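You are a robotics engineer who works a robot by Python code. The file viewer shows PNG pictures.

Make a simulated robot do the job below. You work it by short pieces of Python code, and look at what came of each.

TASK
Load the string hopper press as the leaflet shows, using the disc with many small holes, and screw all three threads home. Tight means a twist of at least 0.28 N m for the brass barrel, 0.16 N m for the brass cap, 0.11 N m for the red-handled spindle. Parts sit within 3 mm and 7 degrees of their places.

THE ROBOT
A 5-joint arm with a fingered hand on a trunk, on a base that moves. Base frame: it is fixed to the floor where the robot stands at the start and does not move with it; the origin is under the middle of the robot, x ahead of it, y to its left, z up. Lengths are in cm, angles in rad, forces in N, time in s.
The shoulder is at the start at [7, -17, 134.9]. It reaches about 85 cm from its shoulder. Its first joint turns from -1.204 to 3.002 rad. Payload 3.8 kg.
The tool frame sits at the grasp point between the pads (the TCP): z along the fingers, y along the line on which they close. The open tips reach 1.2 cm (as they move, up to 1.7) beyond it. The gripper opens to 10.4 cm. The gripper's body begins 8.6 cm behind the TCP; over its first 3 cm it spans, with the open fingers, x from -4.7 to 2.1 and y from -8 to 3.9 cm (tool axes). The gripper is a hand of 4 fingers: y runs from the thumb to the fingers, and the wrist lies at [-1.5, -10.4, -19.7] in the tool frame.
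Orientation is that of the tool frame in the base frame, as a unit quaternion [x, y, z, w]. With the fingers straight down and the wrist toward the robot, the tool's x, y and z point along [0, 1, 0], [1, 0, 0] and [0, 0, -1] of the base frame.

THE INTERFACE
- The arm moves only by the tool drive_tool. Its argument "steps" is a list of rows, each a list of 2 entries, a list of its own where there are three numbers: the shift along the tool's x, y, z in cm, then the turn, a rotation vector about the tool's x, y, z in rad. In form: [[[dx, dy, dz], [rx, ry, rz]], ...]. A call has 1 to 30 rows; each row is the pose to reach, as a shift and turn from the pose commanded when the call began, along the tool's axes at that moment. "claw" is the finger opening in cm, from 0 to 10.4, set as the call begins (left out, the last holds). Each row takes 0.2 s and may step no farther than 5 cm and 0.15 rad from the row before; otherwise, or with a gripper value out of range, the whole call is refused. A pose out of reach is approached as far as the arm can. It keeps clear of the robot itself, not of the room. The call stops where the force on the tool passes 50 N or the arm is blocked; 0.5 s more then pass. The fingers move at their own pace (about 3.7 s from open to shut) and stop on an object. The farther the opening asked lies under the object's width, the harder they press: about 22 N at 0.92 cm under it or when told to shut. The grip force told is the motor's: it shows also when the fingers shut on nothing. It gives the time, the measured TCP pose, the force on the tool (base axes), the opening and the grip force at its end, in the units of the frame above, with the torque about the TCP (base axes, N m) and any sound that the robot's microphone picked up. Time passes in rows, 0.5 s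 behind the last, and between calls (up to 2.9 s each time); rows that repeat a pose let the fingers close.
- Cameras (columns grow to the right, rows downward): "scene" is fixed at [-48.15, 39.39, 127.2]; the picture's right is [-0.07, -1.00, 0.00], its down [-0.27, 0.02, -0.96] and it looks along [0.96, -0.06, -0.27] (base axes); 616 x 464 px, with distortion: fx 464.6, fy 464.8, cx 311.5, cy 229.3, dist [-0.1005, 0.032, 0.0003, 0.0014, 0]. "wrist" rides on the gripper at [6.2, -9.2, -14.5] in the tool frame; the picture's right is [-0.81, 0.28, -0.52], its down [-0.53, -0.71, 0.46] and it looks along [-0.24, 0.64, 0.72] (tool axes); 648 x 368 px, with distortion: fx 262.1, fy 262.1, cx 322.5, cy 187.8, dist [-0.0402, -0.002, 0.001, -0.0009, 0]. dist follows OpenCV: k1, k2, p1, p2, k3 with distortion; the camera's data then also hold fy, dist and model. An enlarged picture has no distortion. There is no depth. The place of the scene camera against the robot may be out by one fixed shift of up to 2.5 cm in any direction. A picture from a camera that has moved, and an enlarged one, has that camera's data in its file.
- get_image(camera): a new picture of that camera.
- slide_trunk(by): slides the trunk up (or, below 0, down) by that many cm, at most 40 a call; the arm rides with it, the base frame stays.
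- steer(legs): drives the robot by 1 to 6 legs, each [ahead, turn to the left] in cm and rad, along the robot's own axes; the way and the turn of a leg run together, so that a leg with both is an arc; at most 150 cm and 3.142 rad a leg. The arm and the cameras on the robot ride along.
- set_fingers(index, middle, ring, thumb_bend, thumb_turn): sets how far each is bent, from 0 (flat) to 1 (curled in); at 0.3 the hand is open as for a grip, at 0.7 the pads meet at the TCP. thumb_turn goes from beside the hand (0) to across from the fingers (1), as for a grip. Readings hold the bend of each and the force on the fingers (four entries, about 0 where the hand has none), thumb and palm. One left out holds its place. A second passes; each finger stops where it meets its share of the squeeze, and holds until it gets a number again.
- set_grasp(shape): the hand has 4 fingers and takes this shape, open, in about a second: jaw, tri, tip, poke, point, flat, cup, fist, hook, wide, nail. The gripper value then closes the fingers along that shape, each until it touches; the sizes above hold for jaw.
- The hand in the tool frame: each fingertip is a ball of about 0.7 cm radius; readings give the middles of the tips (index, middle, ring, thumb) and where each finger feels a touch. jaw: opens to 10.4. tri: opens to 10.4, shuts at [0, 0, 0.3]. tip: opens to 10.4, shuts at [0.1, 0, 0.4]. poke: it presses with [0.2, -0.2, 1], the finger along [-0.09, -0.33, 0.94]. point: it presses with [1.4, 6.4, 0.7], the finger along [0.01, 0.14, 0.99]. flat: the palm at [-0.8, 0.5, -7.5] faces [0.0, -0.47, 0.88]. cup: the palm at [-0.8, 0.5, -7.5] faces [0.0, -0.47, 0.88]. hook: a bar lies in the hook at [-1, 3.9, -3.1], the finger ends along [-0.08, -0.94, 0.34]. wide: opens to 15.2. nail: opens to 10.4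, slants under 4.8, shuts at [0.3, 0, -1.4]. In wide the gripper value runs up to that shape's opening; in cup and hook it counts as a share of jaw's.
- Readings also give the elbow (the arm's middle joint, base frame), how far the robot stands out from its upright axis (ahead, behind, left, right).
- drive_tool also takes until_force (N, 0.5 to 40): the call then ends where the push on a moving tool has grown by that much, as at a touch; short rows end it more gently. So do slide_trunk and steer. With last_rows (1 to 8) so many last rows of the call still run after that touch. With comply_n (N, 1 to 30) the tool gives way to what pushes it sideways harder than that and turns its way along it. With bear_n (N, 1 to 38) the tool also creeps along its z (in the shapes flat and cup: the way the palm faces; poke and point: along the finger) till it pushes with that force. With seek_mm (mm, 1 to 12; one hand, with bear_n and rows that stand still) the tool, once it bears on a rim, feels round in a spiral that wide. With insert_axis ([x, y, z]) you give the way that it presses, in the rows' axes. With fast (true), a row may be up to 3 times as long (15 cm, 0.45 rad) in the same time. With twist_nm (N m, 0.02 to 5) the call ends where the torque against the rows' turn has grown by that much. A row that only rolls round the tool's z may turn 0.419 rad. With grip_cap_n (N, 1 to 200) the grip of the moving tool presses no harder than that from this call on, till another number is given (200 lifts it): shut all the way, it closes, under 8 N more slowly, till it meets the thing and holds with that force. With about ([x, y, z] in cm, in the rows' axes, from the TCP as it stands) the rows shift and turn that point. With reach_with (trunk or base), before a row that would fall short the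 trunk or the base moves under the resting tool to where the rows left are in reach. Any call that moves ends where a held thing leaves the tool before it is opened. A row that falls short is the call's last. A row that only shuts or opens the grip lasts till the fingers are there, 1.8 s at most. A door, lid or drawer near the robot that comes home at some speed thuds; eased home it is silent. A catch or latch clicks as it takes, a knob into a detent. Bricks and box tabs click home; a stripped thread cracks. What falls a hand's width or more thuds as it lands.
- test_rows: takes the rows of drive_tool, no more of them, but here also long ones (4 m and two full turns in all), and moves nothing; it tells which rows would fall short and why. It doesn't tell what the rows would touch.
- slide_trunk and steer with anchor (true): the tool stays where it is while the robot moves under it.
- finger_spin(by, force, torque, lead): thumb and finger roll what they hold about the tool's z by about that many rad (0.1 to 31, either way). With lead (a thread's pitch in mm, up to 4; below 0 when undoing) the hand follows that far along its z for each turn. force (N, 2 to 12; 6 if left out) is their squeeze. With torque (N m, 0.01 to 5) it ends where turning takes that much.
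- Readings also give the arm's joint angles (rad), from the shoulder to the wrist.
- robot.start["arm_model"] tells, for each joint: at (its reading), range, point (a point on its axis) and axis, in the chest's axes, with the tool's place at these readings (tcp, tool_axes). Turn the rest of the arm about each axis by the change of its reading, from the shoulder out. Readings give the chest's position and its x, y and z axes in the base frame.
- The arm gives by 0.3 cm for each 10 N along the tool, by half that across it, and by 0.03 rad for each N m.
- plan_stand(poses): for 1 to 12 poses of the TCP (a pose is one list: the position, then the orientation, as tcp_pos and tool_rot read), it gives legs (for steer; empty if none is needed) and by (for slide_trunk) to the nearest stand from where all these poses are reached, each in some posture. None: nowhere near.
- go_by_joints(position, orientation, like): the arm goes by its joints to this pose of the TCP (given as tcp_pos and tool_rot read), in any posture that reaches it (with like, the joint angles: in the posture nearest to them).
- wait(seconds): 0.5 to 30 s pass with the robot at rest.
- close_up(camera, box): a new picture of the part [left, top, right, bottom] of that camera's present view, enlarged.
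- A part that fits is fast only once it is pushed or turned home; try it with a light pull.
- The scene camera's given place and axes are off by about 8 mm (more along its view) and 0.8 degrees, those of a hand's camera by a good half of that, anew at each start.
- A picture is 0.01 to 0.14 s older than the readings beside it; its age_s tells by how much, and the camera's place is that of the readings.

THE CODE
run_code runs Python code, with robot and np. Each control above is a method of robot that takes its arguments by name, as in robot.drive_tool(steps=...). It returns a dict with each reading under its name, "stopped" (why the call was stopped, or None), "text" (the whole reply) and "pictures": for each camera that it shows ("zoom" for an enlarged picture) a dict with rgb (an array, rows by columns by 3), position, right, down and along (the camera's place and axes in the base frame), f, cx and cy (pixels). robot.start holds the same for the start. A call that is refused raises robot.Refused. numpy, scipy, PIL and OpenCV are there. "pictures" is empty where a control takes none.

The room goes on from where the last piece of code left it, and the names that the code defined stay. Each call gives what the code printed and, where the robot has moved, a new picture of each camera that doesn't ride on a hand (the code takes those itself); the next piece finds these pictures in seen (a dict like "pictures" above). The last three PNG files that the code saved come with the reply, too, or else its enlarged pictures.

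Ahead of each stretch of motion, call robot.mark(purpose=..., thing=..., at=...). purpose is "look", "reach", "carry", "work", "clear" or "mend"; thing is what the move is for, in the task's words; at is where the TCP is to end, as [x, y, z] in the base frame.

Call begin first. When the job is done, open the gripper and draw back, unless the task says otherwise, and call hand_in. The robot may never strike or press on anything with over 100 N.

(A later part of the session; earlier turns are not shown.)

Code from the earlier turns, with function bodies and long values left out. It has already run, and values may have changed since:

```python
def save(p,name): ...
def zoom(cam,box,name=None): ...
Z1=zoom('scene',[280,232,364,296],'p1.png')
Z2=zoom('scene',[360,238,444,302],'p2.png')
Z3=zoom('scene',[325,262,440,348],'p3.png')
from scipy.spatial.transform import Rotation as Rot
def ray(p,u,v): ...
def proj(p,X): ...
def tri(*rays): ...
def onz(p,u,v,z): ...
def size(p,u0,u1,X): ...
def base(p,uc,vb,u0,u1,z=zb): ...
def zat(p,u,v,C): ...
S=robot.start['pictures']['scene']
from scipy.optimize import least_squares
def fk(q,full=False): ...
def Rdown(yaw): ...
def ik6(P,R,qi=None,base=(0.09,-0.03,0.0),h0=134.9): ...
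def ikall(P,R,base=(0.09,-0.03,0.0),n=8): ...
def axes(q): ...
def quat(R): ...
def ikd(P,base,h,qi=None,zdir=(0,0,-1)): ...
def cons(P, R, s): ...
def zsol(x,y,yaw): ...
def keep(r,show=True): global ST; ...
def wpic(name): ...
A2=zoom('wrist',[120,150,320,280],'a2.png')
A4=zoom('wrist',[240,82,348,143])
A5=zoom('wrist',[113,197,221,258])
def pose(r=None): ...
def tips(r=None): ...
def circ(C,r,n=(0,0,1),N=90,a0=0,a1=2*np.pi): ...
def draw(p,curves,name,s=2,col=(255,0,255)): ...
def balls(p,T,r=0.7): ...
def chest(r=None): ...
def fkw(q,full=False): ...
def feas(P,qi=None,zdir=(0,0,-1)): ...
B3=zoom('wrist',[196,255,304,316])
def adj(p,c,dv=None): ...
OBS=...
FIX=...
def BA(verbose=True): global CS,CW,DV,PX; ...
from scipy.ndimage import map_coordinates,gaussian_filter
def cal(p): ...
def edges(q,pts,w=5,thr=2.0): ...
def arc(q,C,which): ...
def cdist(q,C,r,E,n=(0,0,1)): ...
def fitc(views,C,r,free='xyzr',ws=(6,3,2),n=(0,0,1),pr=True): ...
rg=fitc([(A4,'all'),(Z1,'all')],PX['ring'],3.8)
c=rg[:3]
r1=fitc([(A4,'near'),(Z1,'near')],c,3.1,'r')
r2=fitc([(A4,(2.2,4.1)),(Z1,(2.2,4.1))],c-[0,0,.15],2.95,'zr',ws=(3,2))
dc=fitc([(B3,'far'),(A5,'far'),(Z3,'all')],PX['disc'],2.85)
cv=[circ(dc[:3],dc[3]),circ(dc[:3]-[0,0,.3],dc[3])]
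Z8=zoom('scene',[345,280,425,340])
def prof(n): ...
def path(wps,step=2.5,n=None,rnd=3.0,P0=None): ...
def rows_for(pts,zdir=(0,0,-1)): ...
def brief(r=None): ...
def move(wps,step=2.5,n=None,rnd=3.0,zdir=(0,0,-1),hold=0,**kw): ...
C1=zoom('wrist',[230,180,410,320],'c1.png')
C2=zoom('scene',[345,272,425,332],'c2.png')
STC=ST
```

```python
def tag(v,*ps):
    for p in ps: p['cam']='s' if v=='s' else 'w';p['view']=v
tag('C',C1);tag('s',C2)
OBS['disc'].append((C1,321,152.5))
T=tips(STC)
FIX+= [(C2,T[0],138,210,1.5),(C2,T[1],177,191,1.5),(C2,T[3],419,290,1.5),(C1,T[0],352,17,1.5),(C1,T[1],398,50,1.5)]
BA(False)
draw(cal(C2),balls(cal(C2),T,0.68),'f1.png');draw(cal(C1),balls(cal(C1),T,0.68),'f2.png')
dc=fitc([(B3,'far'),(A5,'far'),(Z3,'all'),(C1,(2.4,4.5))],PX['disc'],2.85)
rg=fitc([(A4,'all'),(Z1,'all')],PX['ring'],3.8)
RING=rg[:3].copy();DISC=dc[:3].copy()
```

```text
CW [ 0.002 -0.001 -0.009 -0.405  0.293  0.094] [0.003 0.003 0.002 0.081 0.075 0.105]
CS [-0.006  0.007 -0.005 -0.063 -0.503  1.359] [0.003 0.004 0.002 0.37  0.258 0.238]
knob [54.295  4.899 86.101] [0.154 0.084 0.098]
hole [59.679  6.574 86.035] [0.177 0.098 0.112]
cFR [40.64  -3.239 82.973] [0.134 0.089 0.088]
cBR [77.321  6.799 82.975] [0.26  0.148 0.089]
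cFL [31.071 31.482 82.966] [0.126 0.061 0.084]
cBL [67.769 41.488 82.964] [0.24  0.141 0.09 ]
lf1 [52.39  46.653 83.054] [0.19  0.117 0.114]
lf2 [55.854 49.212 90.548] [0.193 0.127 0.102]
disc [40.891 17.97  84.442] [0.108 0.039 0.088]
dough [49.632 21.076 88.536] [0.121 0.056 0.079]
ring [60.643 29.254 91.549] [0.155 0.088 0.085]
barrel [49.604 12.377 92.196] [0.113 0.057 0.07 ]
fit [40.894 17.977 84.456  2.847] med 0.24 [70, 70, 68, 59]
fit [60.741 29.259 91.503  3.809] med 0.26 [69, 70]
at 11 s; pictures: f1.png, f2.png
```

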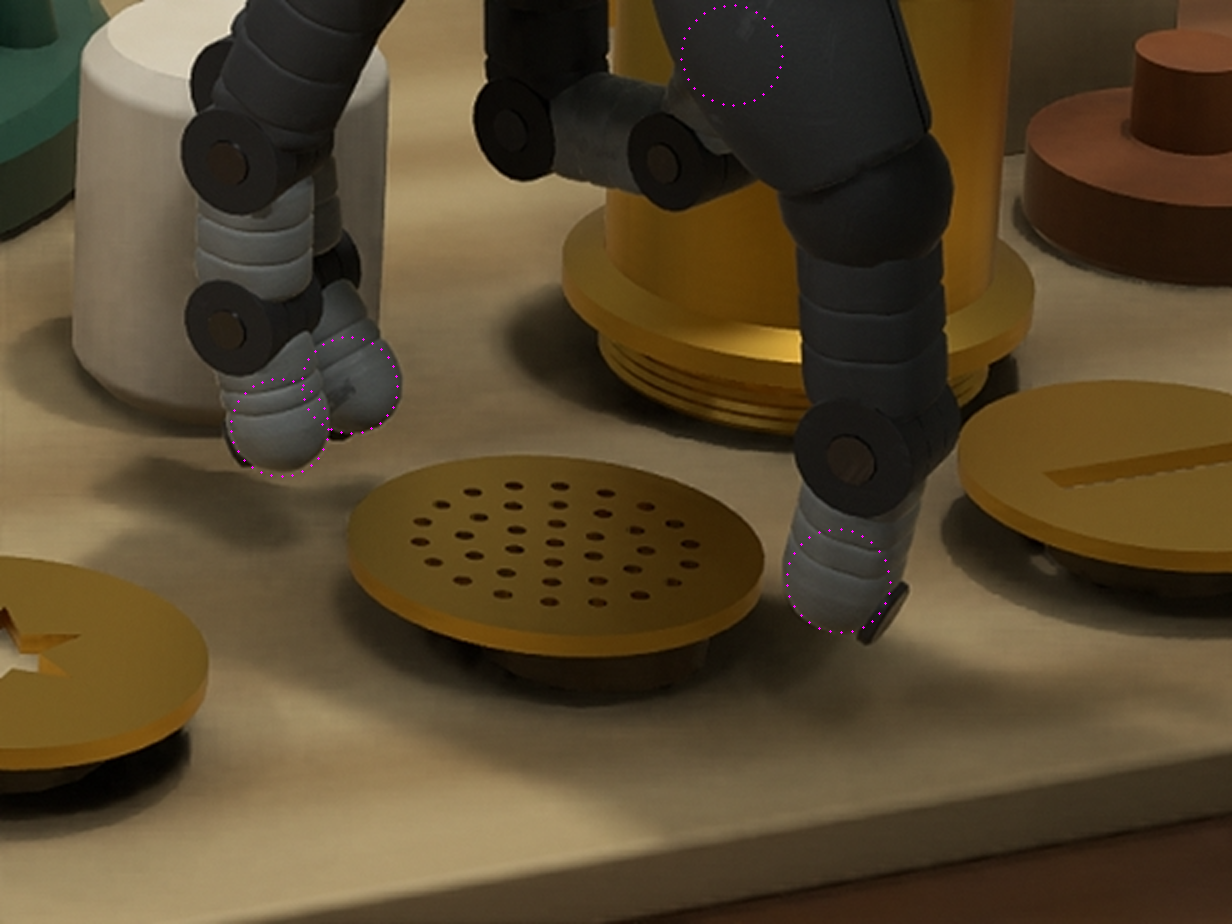

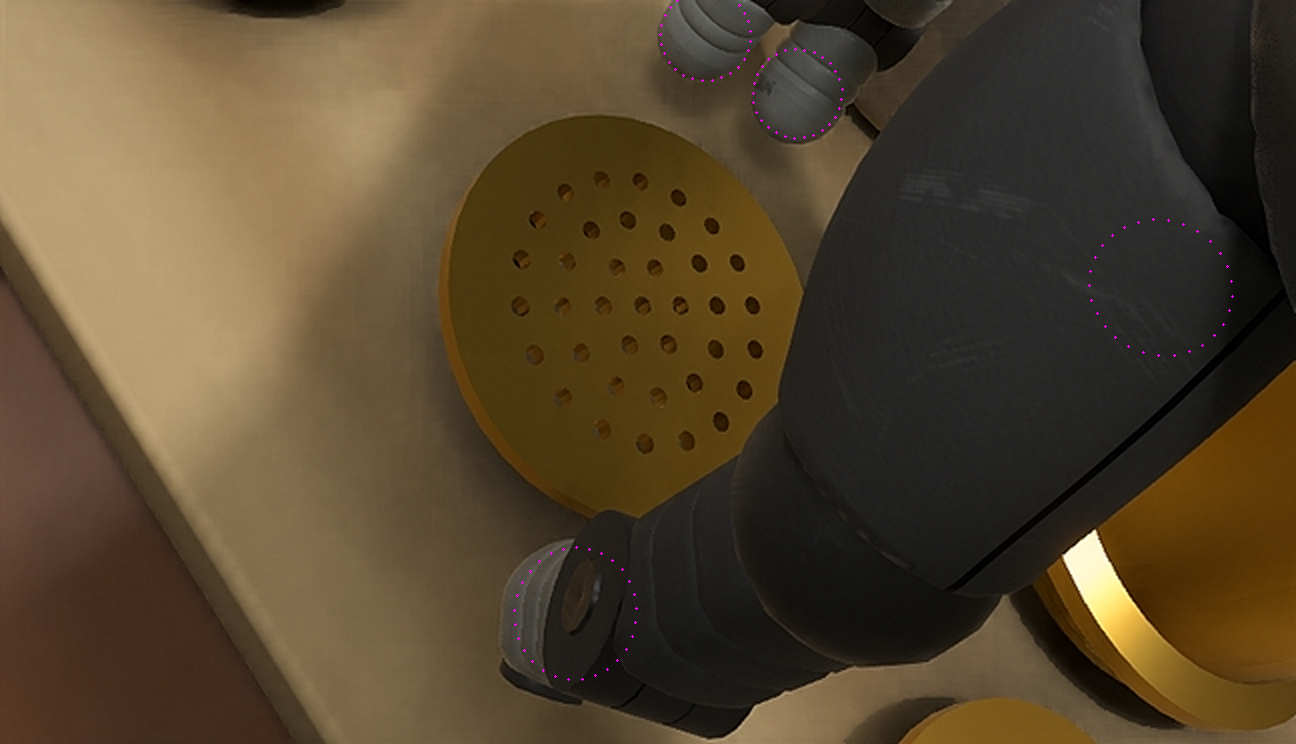

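```python
def still(n=1,**kw):
    r=keep(robot.drive_tool(steps=[[[0,0,0],[0,0,0]]]*n,**kw),False);brief();return r
r=move([[DISC[0],DISC[1]-0.02,84.77]],n=2,claw=6.4)
print(tips())
r=still(3,claw=0,grip_cap_n=7)
print(tips())
D1=zoom('wrist',[230,180,410,320],'c1.png');D2=zoom('scene',[345,272,425,332],'c2.png');STD=ST
```

```text
t 12.1 stopped None P [40.88 17.95 84.85] z [ 0.001  0.002 -1.   ] yaw 0.782 F [0.1, -0.2, -0.4] T [0.03, 0.0, -0.04]
grip_width: 6.27 | grasp_force: 0.0 | shape: tri | bend: [0.46, 0.45, 0.95, 0.46, 0.99] | finger forces: [0.0, 0.1, 0.0, 0.0, 0.0, 0.0] | fingertips: [[0.96, 3.81, 0.35], [-0.92, 3.93, 0.37], [-2.42, -0.75, -5.52], [0.09, -3.94, 0.33]] | joint angles: [-0.178, -0.049, 0.0, 1.977, 0.0, -1.155, -0.08] | joints allow a turn about the tool's z of: [0.0, 0.0]
[[42.906 21.317 84.508]
 [44.316 20.068 84.487]
 [42.05  15.695 90.367]
 [38.022 15.237 84.513]]
t 13.8 stopped None P [40.87 17.95 84.85] z [ 0.001  0.002 -1.   ] yaw 0.782 F [0.0, 1.0, 0.1] T [-0.05, -0.02, 0.02]
mean force: [0.0, -0.04, 0.05] | grip_width: 5.0 | grasp_force: 6.2 | shape: tri | bend: [0.52, 0.51, 1.0, 0.5, 1.0] | finger forces: [3.0, 3.7, 0.1, 0.0, 6.7, 0.0] | fingertips: [[0.91, 3.18, 0.36], [-0.96, 3.15, 0.42], [-2.56, -0.67, -6.26], [0.02, -3.45, 0.19]] | touch: [[0.78, 2.55, 0.36], [-0.65, 2.67, 0.33], -, [0.06, -2.91, 0.26]] | joint angles: [-0.178, -0.049, 0.0, 1.977, 0.0, -1.155, -0.08] | joints allow a turn about the tool's z of: [0.0, 0.0]
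[[42.484 20.838 84.497]
 [43.781 19.49  84.435]
 [42.195 15.65  91.107]
 [38.409 15.533 84.654]]
at 14 s; pictures: scene, c1.png, c2.png
```

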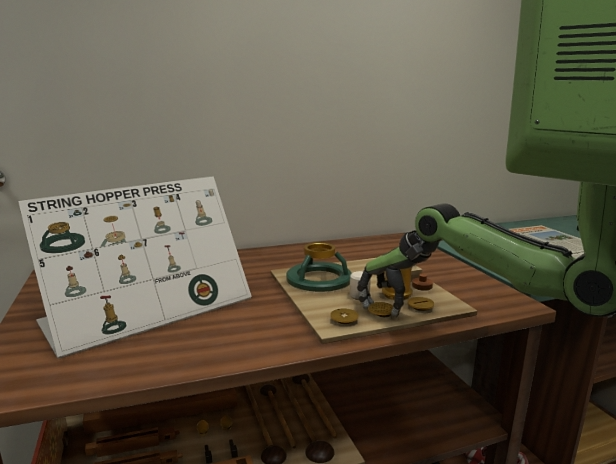

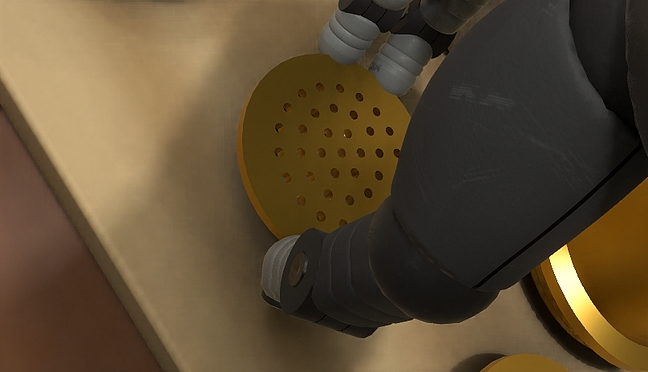

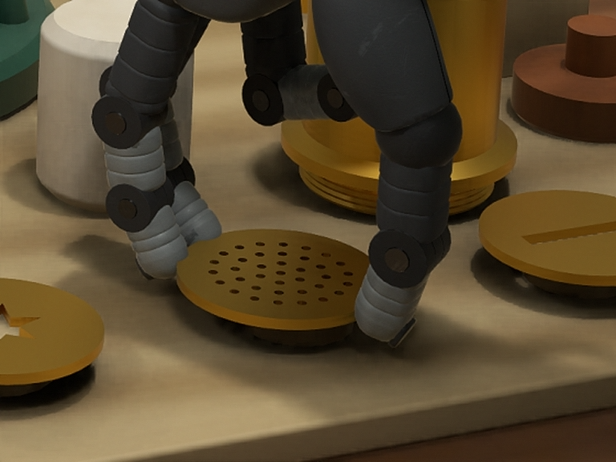

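```python
robot.mark(purpose='carry',thing='disc with many small holes',at=[60.75,29.3,92.7])
r=move([[40.9,17.95,93.5],[58,27.7,95],[RING[0]+0.03,RING[1]+0.03,93.5]],step=2.0,rnd=5)
E1=zoom('wrist',[230,180,410,320],'c1.png');E2=zoom('scene',[282,215,362,275],'c2.png');STE=ST
```

```text
t 15.0 stopped stopped in row 4: the held thing left the tool; the commanded pose is now the measured one P [41.12 18.28 90.51] z [-0.002  0.001 -1.   ] yaw 0.785 F [0.9, -0.1, -0.8] T [0.0, 0.05, 0.04]
grip_width: 3.0 | grasp_force: 0.0 | shape: tri | bend: [0.59, 0.59, 0.96, 0.59, 1.0] | finger forces: [0.0, 0.0, 0.0, 0.0, 0.0, 0.0] | fingertips: [[0.84, 2.1, 0.47], [-0.86, 2.1, 0.36], [-2.49, -0.8, -5.54], [0.06, -2.22, 0.33]] | joint angles: [-0.131, -0.052, 0.0, 2.138, 0.0, -1.361, -0.08] | joints allow a turn about the tool's z of: [0.0, 0.0] | stopped in row 4: the held thing left the tool; the commanded pose is now the measured one
at 16 s; pictures: scene, c1.png, c2.png
```

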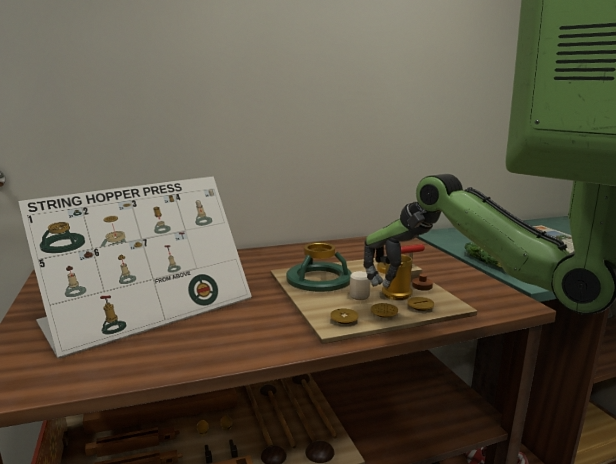

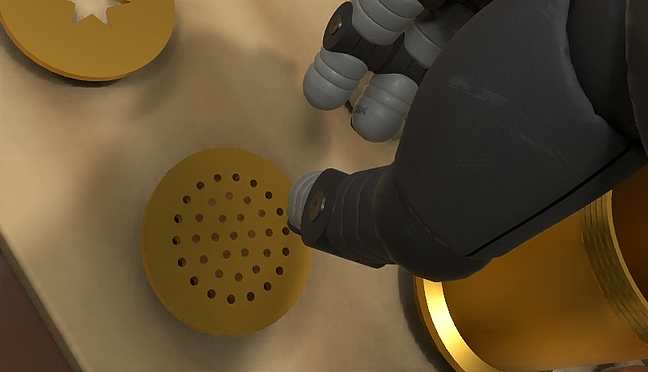

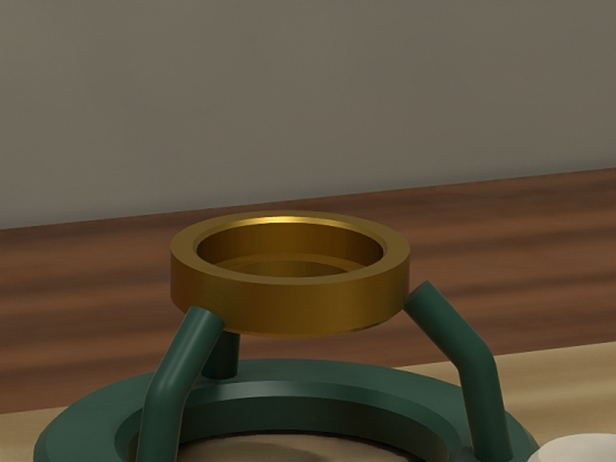

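```python
E3=zoom('scene',[345,272,425,332],'c2.png');tag('E',E1);tag('s',E3)
c0=onz(cal(E1),234,235,DISC[2]);print(c0)
d2=fitc([(E1,(1.8,4.7)),(E3,'all')],c0,2.847,'xyz')
draw(cal(E3),[circ(d2[:3],2.847)]+balls(cal(E3),tips(),0.68),'f1.png');draw(cal(E1),[circ(d2[:3],2.847)]+balls(cal(E1),tips(),0.68),'f2.png')
draw(cal(D2),[circ(DISC,2.847)]+balls(cal(D2),tips(STD),0.68),'f3.png')
```

```text
[40.356 17.377 84.456]
fit [40.414 17.392 84.384  2.847] med 0.26 [63, 69]
at 16 s; pictures: f1.png, f2.png, f3.png
```

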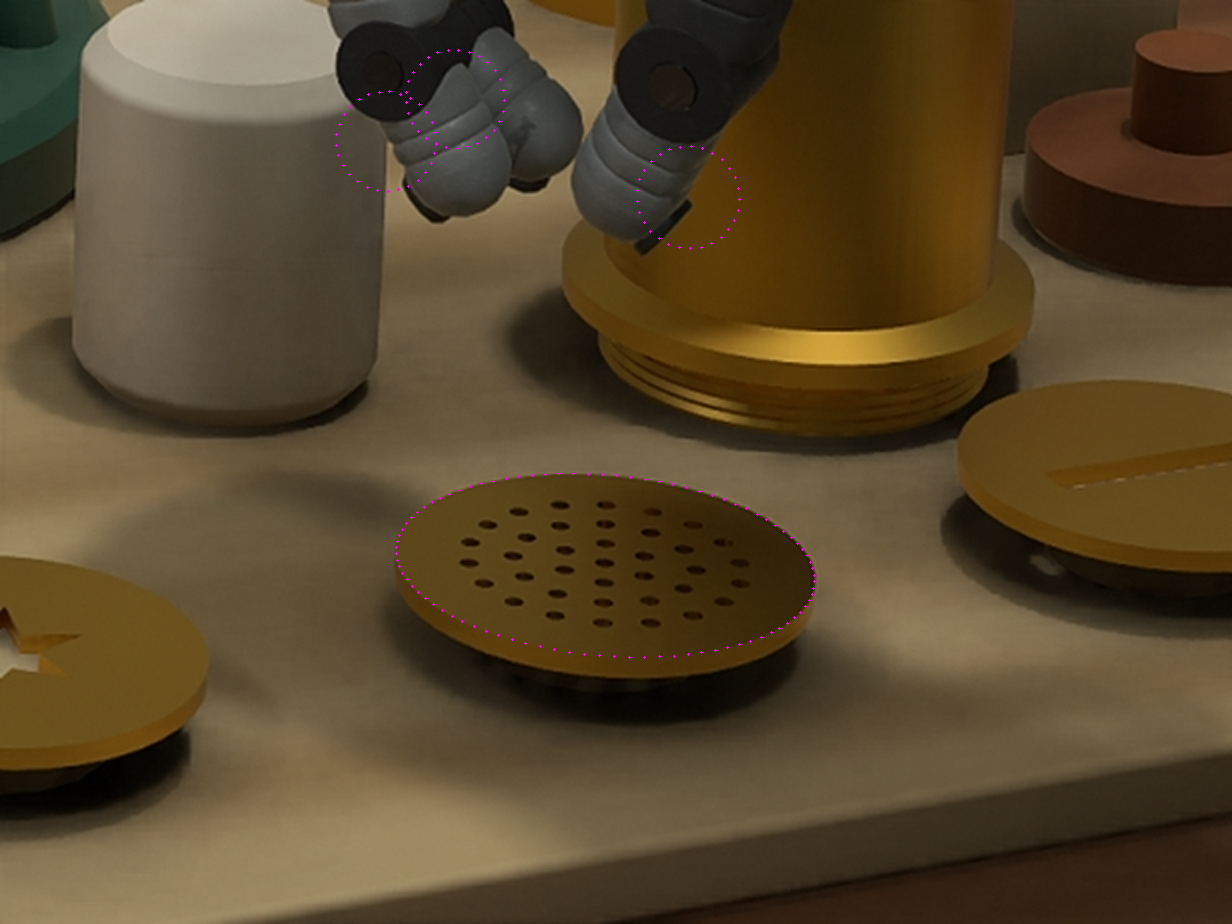

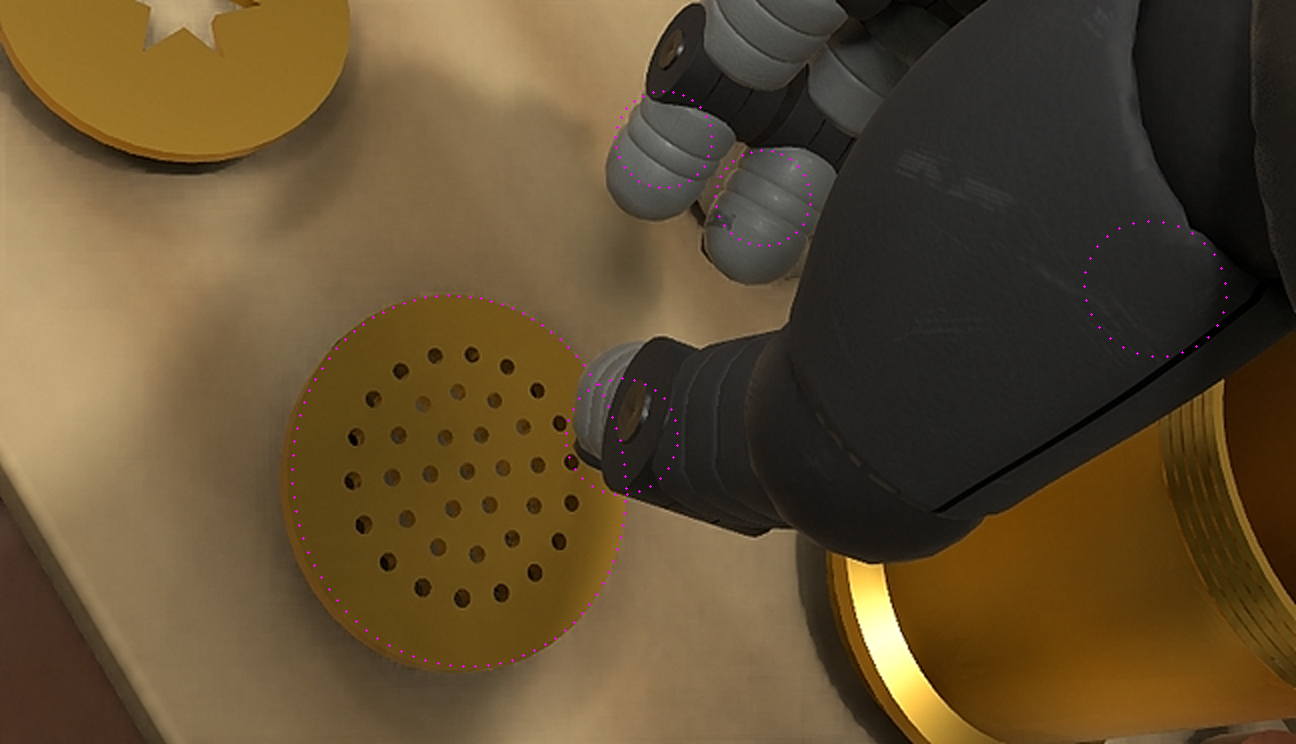

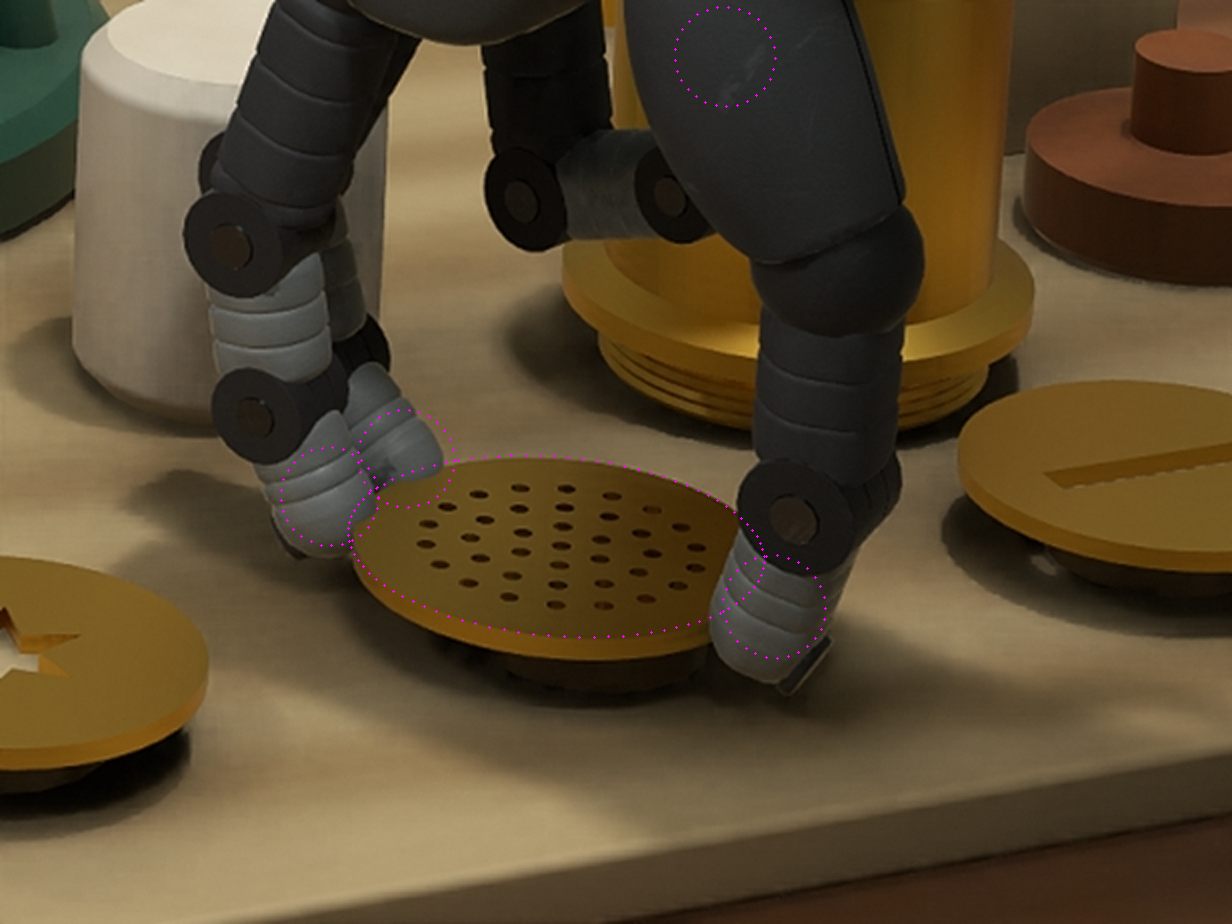

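```python
robot.mark(purpose='mend',thing='disc with many small holes',at=[40.41,17.39,84.4])
r=move([[40.45,17.45,87.5],[40.43,17.42,84.38]],n=11,rnd=1.5,claw=6.7,grip_cap_n=200)
print(tips())
F0=zoom('scene',[345,272,425,332],'c0.png')
r=still(4,claw=0,grip_cap_n=7)
print(tips())
F1=zoom('wrist',[230,180,410,320],'c1.png');F2=zoom('scene',[345,272,425,332],'c2.png');STF=ST
```

```text
t 18.4 stopped None P [40.37 17.42 84.46] z [ 0.001  0.002 -1.   ] yaw 0.774 F [0.1, -0.3, 1.1] T [0.04, -0.02, -0.01]
grip_width: 6.76 | grasp_force: 0.1 | shape: tri | bend: [0.44, 0.44, 0.95, 0.44, 0.99] | finger forces: [0.1, 1.1, 0.0, 0.0, 0.0, 0.1] | fingertips: [[0.86, 4.1, 0.38], [-0.8, 4.13, 0.38], [-2.49, -0.8, -5.54], [0.05, -4.06, 0.32]] | touch: [-, [-1.23, 4.1, 1.24], -, -] | joint angles: [-0.204, -0.044, 0.0, 1.986, 0.0, -1.136, -0.07] | joints allow a turn about the tool's z of: [0.0, 0.0]
[[42.701 20.902 84.088]
 [43.883 19.736 84.087]
 [41.534 15.07  89.997]
 [37.432 14.618 84.133]]
t 20.7 stopped None P [40.37 17.46 84.47] z [ 0.002  0.004 -1.   ] yaw 0.774 F [1.8, 0.3, 1.2] T [-0.01, -0.01, 0.0]
mean force: [0.45, 0.14, 0.61] | grip_width: 3.06 | grasp_force: 5.9 | shape: tri | bend: [0.6, 0.59, 1.0, 0.59, 1.0] | finger forces: [1.1, 2.6, 0.0, 0.0, 1.8, 0.0] | fingertips: [[0.8, 2.08, 0.3], [-0.75, 2.18, 0.34], [-2.44, -0.5, -6.53], [0.02, -1.99, 0.24]] | touch: [[0.47, 1.56, 0.39], [-0.78, 1.72, 0.41], -, [-0.02, -1.27, 0.13]] | joint angles: [-0.204, -0.045, 0.0, 1.986, 0.0, -1.134, -0.072] | joints allow a turn about the tool's z of: [0.0, 0.0]
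[[41.298 19.487 84.179]
 [42.454 18.449 84.137]
 [41.708 15.342 90.994]
 [38.934 16.084 84.223]]
at 21 s; pictures: scene, c0.png, c1.png, c2.png
```

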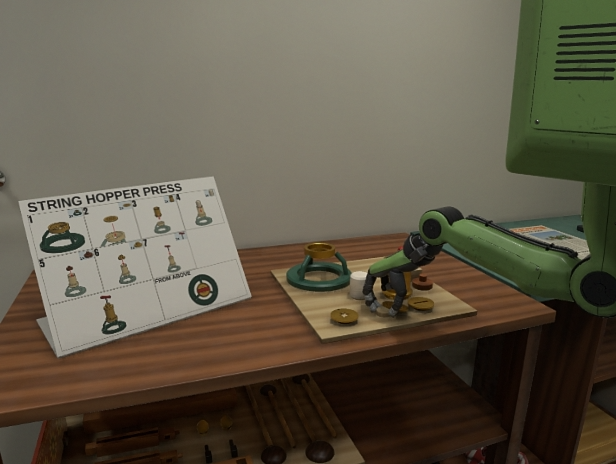

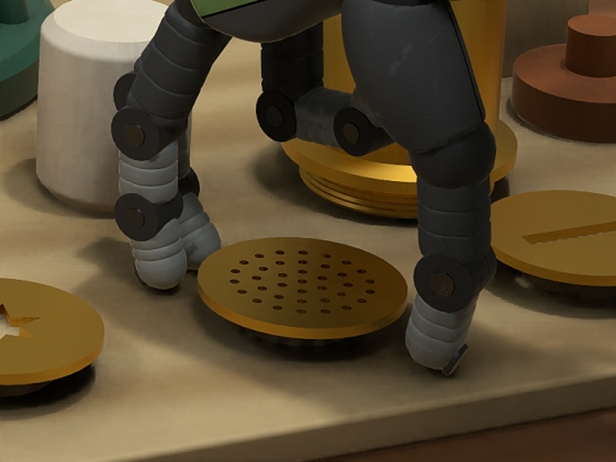

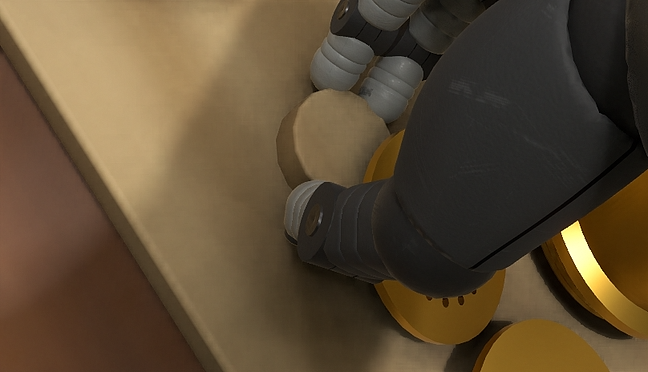

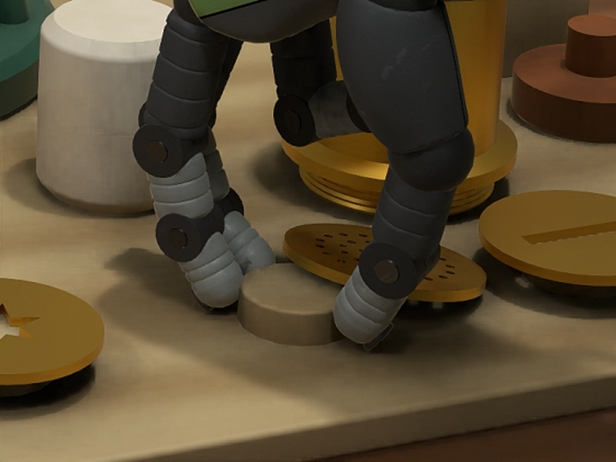

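```python
draw(cal(D1),[circ(DISC,2.847)]+balls(cal(D1),tips(STD),0.68),'f1.png')
draw(cal(F2),balls(cal(F2),tips(STF),0.68),'f2.png')
G1=zoom('wrist',[270,205,400,325]);draw(cal(G1),balls(cal(G1),tips(STF),0.68),'f3.png')
```

```text
at 21 s; pictures: f1.png, f2.png, f3.png
```

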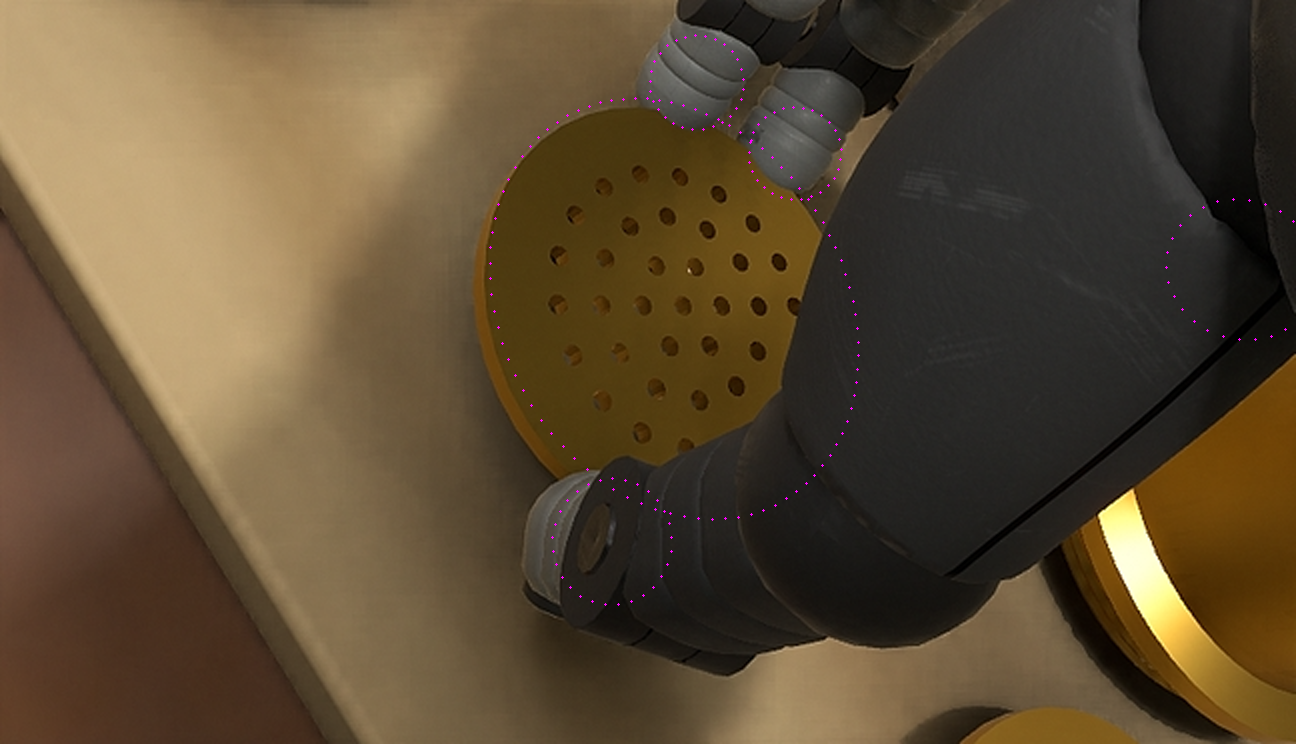

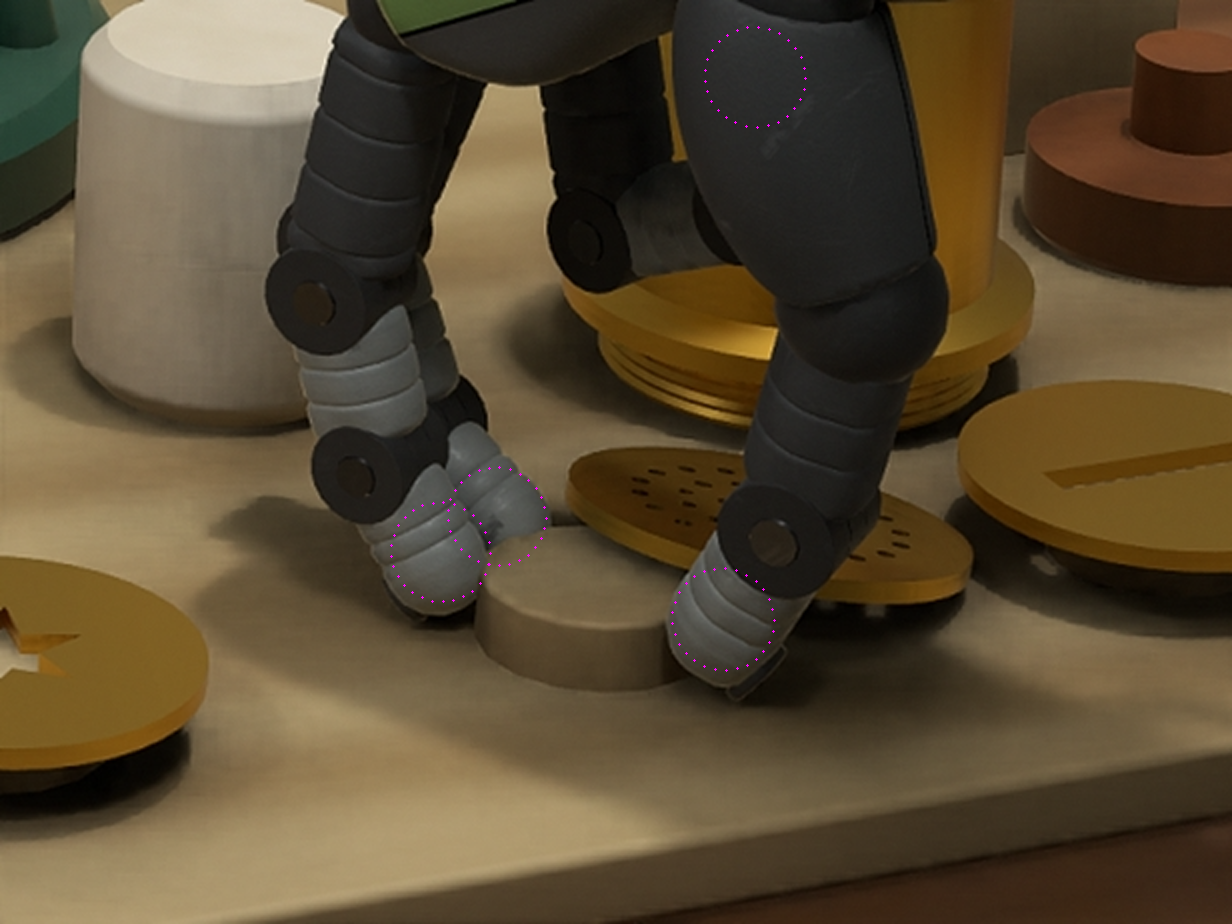

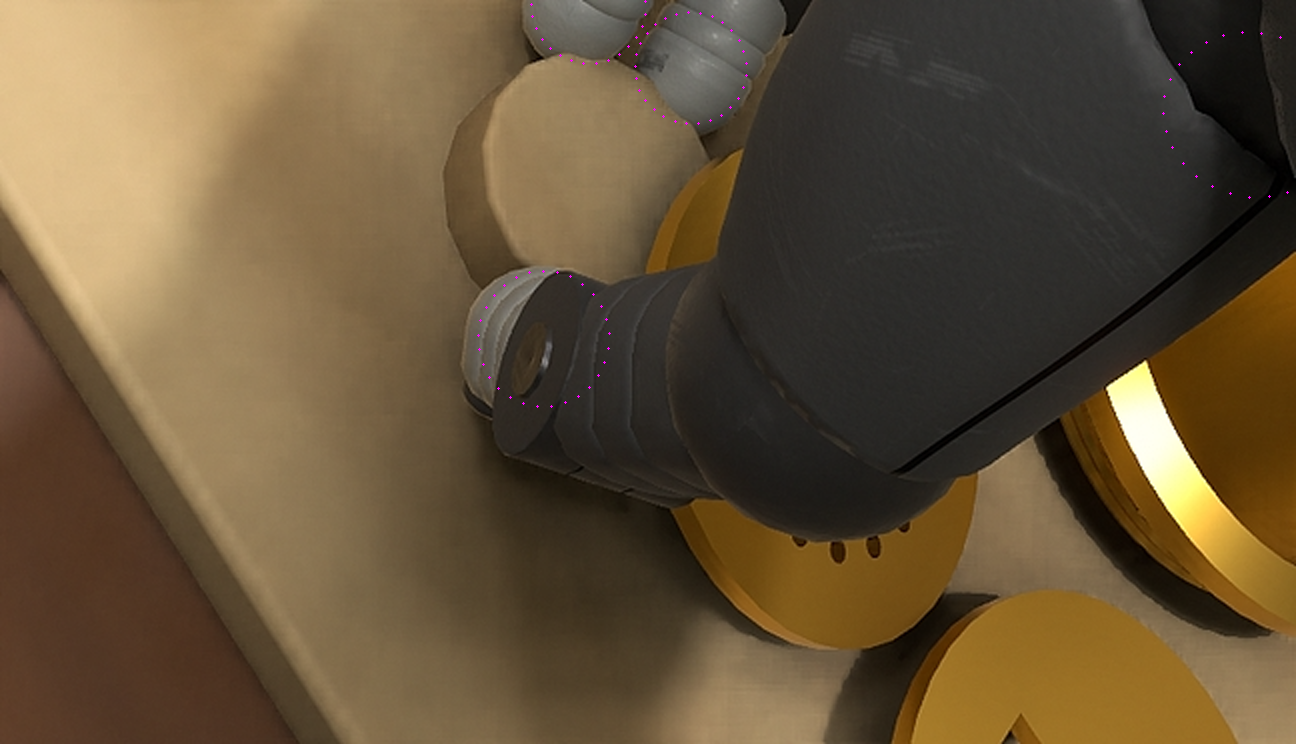

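```python
def ang(p,a,b,z):
    d=onz(cal(p),b[0]/2,b[1]/2,z)-onz(cal(p),a[0]/2,a[1]/2,z);return np.degrees(np.arctan2(d[1],d[0])),np.linalg.norm(d)
print(ang(C1,(520,306),(752,305),84.5),ang(D1,(557,305),(795,306),84.5),ang(E1,(352,480),(572,462),84.5))
r=keep(robot.wait(seconds=0.5),False);brief()
G2=zoom('scene',[360,280,430,332],'c2.png');G1=zoom('wrist',[270,205,400,325],'c1.png')
```

```text
(np.float64(-14.788337921055273), np.float64(3.719000554129692)) (np.float64(-14.71577326268983), np.float64(3.7354657873543182)) (np.float64(-13.855482168405716), np.float64(3.7698302372135863))
t 21.2 stopped None P [40.41 17.55 84.42] z [ 0.002  0.004 -1.   ] yaw 0.774 F [2.9, 1.7, 0.8] T [0.03, -0.04, 0.02]
mean force: [1.76, 0.1, 1.27] | grip_width: 2.79 | grasp_force: 7.1 | shape: tri | bend: [0.6, 0.59, 1.0, 0.59, 1.0] | finger forces: [2.9, 4.3, 0.0, 0.0, 4.5, 0.1] | fingertips: [[0.91, 1.97, 0.37], [-0.92, 2.04, 0.41], [-2.44, -0.5, -6.53], [0.02, -1.94, 0.16]] | touch: [[0.6, 1.56, 0.42], [-0.67, 1.6, 0.41], -, [0.0, -1.24, 0.17]] | joint angles: [-0.204, -0.045, 0.0, 1.986, 0.0, -1.134, -0.072]
at 21 s; pictures: scene, c2.png, c1.png
```

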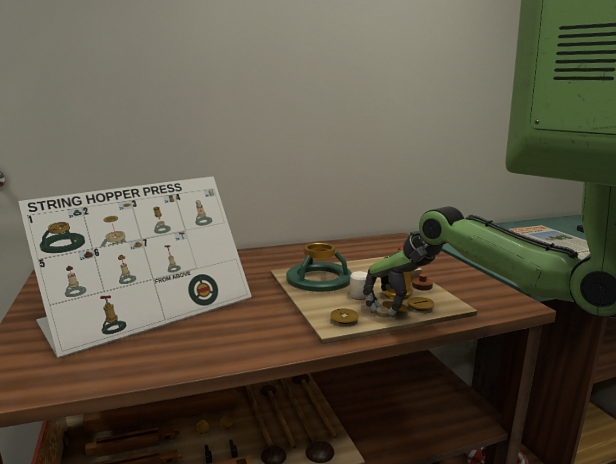

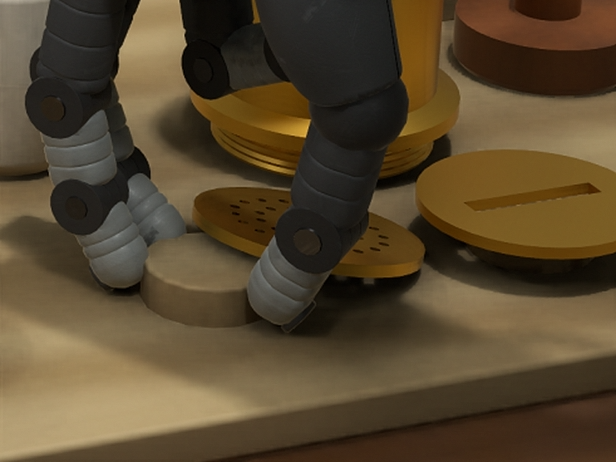

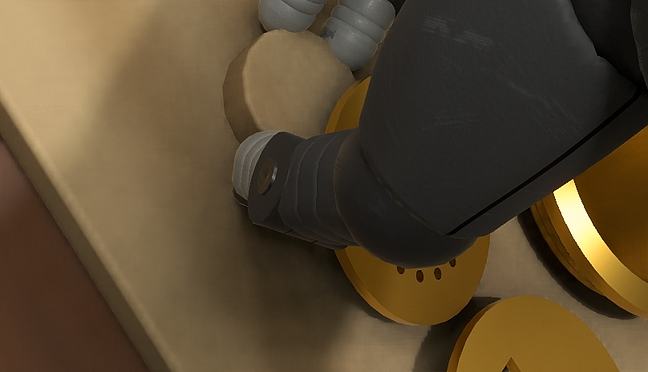

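```python
pg=fitc([(G1,(-2.6,-1.2)),(G1,(1.2,3.4)),(G2,(-1.4,0.3))],tri(ray(cal(G1),300,92),ray(cal(G2),206,263))[0],1.7,ws=(5,3,2))
def fit_pts(obs,C,n,r,freer=False):
    # obs: list of (pic, pixel list, axial offset)
    def f(x):
        nn=np.array([x[3],x[4],1.]);nn/=np.linalg.norm(nn)
        return np.concatenate([cdist(cal(p),x[:3]+o*nn,r,np.array(E,float),nn) for p,E,o in obs])
    s=least_squares(f,np.r_[C,n[0]/n[2],n[1]/n[2]],loss='soft_l1',diff_step=1e-5);x=s.x;nn=np.array([x[3],x[4],1.]);nn/=np.linalg.norm(nn)
    return x[:3],nn,np.median(np.abs(s.fun))
Cd,nd,e=fit_pts([(G2,[(193,201),(205,190),(230,186),(270,189),(296,193),(372,214),(400,229),(422,248),(412,262),(380,265),(345,263),(260,246),(225,231),(202,217)],0),
 (G1,[(489,242),(485,275),(468,306),(440,322),(400,316),(372,296),(352,268),(338,125),(350,100),(366,85)],0)],[43,15,84],[0.15,-0.15,1],2.847)
print(Cd,nd,e,np.degrees(np.arccos(nd[2])))
cv=[circ(Cd,2.847,nd),circ(Cd-0.3*nd,2.847,nd),circ(pg[:3],pg[3]),circ(pg[:3]-[0,0,1.0],pg[3])]
draw(cal(G2),cv+balls(cal(G2),tips(),0.68),'f1.png');draw(cal(G1),cv+balls(cal(G1),tips(),0.68),'f2.png')
print(tips(),np.linalg.norm((tips()-pg[:3])[:,:2],axis=1), cv[1][:,2].min())
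```

```text
fit [40.619 17.464 84.047  1.569] med 0.42 [56, 44, 68]
[42.776 14.453 83.893] [ 0.122 -0.167  0.978] 0.9536305695627376 11.92606911411859
[[41.183 19.579 84.059]
 [42.512 18.32  84.016]
 [41.748 15.432 90.944]
 [39.009 16.209 84.253]] [2.189 2.078 2.325 2.041] 83.01097872566831
at 21 s; pictures: f1.png, f2.png
```

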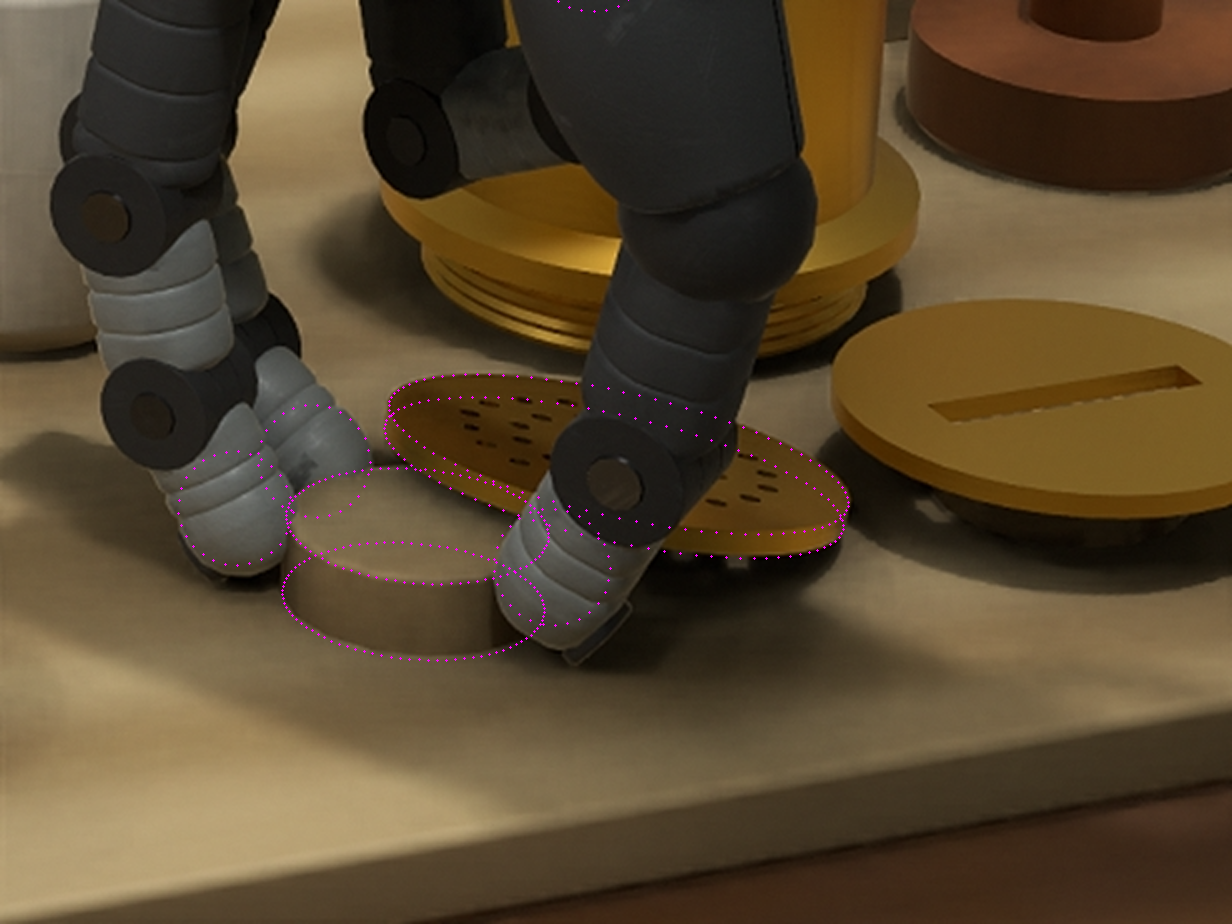

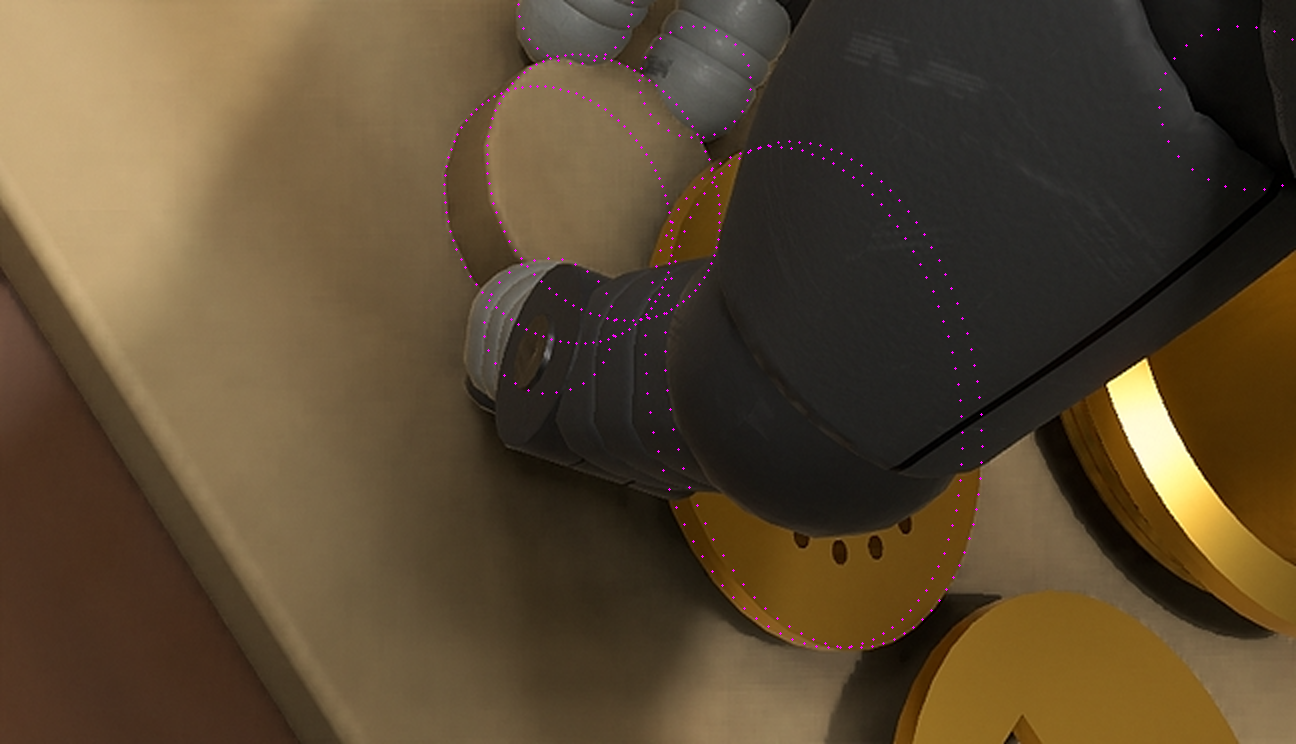

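```python
PEG=pg[:3].copy();u=PEG[:2]-Cd[:2];u/=np.linalg.norm(u);u=np.r_[u,0]
ct=Cd+1.7*u
Pt=np.array([38.3,11.2,85.8])
for i in range(4):
    q,R,e=feas(Pt,ST['joint angles']);Pt[:2]=(ct-R@[0.86,5.9,0.3])[:2]
print(Pt,q,e,u,R[:,0])
robot.mark(purpose='mend',thing='disc with many small holes',at=Pt.tolist())
r=still(1,claw=4.3,grip_cap_n=200)
P=pose()[0]
r=move([[P[0]-0.2,P[1]-0.2,87.0],[Pt[0],Pt[1],87.0],Pt],n=11,rnd=1.2,claw=10.4)
print(tips(),ct)
H2=zoom('scene',[350,275,430,335],'c2.png');H1=zoom('wrist',[260,120,440,260],'c1.png');STH=ST
```

```text
[37.805 11.396 85.8  ] [-0.387  0.037  0.     2.172  0.    -1.14   0.058] 3.9999995982142945e-06 [-0.582  0.813  0.   ] [-0.64   0.768 -0.   ]
t 22.7 stopped None P [40.22 17.36 84.33] z [-0.001  0.003 -1.   ] yaw 0.774 F [-0.3, -0.1, 0.4] T [-0.03, 0.0, -0.03]
mean force: [0.95, 0.51, 1.24] | grip_width: 4.33 | grasp_force: 0.0 | shape: tri | bend: [0.53, 0.53, 0.95, 0.54, 1.0] | finger forces: [0.0, 0.1, 0.0, 0.0, 1.0, 0.0] | fingertips: [[0.89, 2.85, 0.32], [-0.77, 2.93, 0.38], [-2.44, -0.64, -5.63], [0.02, -2.85, 0.34]] | touch: [-, -, -, [0.38, -3.3, 1.21]] | joint angles: [-0.206, -0.045, 0.0, 1.986, 0.0, -1.136, -0.072] | joints allow a turn about the tool's z of: [0.0, 0.0]
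t 25.6 stopped None P [37.97 11.37 85.93] z [ 0.005 -0.003 -1.   ] yaw 0.697 F [-0.3, -0.7, 0.6] T [-0.01, -0.01, -0.03]
grip_width: 10.31 | grasp_force: 0.1 | shape: tri | bend: [0.31, 0.3, 0.95, 0.3, 0.97] | finger forces: [0.1, 0.1, 0.0, 0.0, 0.0, 0.0] | fingertips: [[0.88, 5.7, 0.22], [-0.74, 5.9, 0.43], [-2.58, -0.71, -5.52], [0.03, -5.92, 0.21]] | joint angles: [-0.382, 0.044, 0.0, 2.171, 0.0, -1.141, 0.061] | joints allow a turn about the tool's z of: [0.0, 0.0]
[[41.776 15.704 85.72 ]
 [42.971 14.59  85.519]
 [39.052  8.95  91.462]
 [33.413  7.591 85.705]] [41.786 15.835 83.893]
at 26 s; pictures: scene, c2.png, c1.png
```

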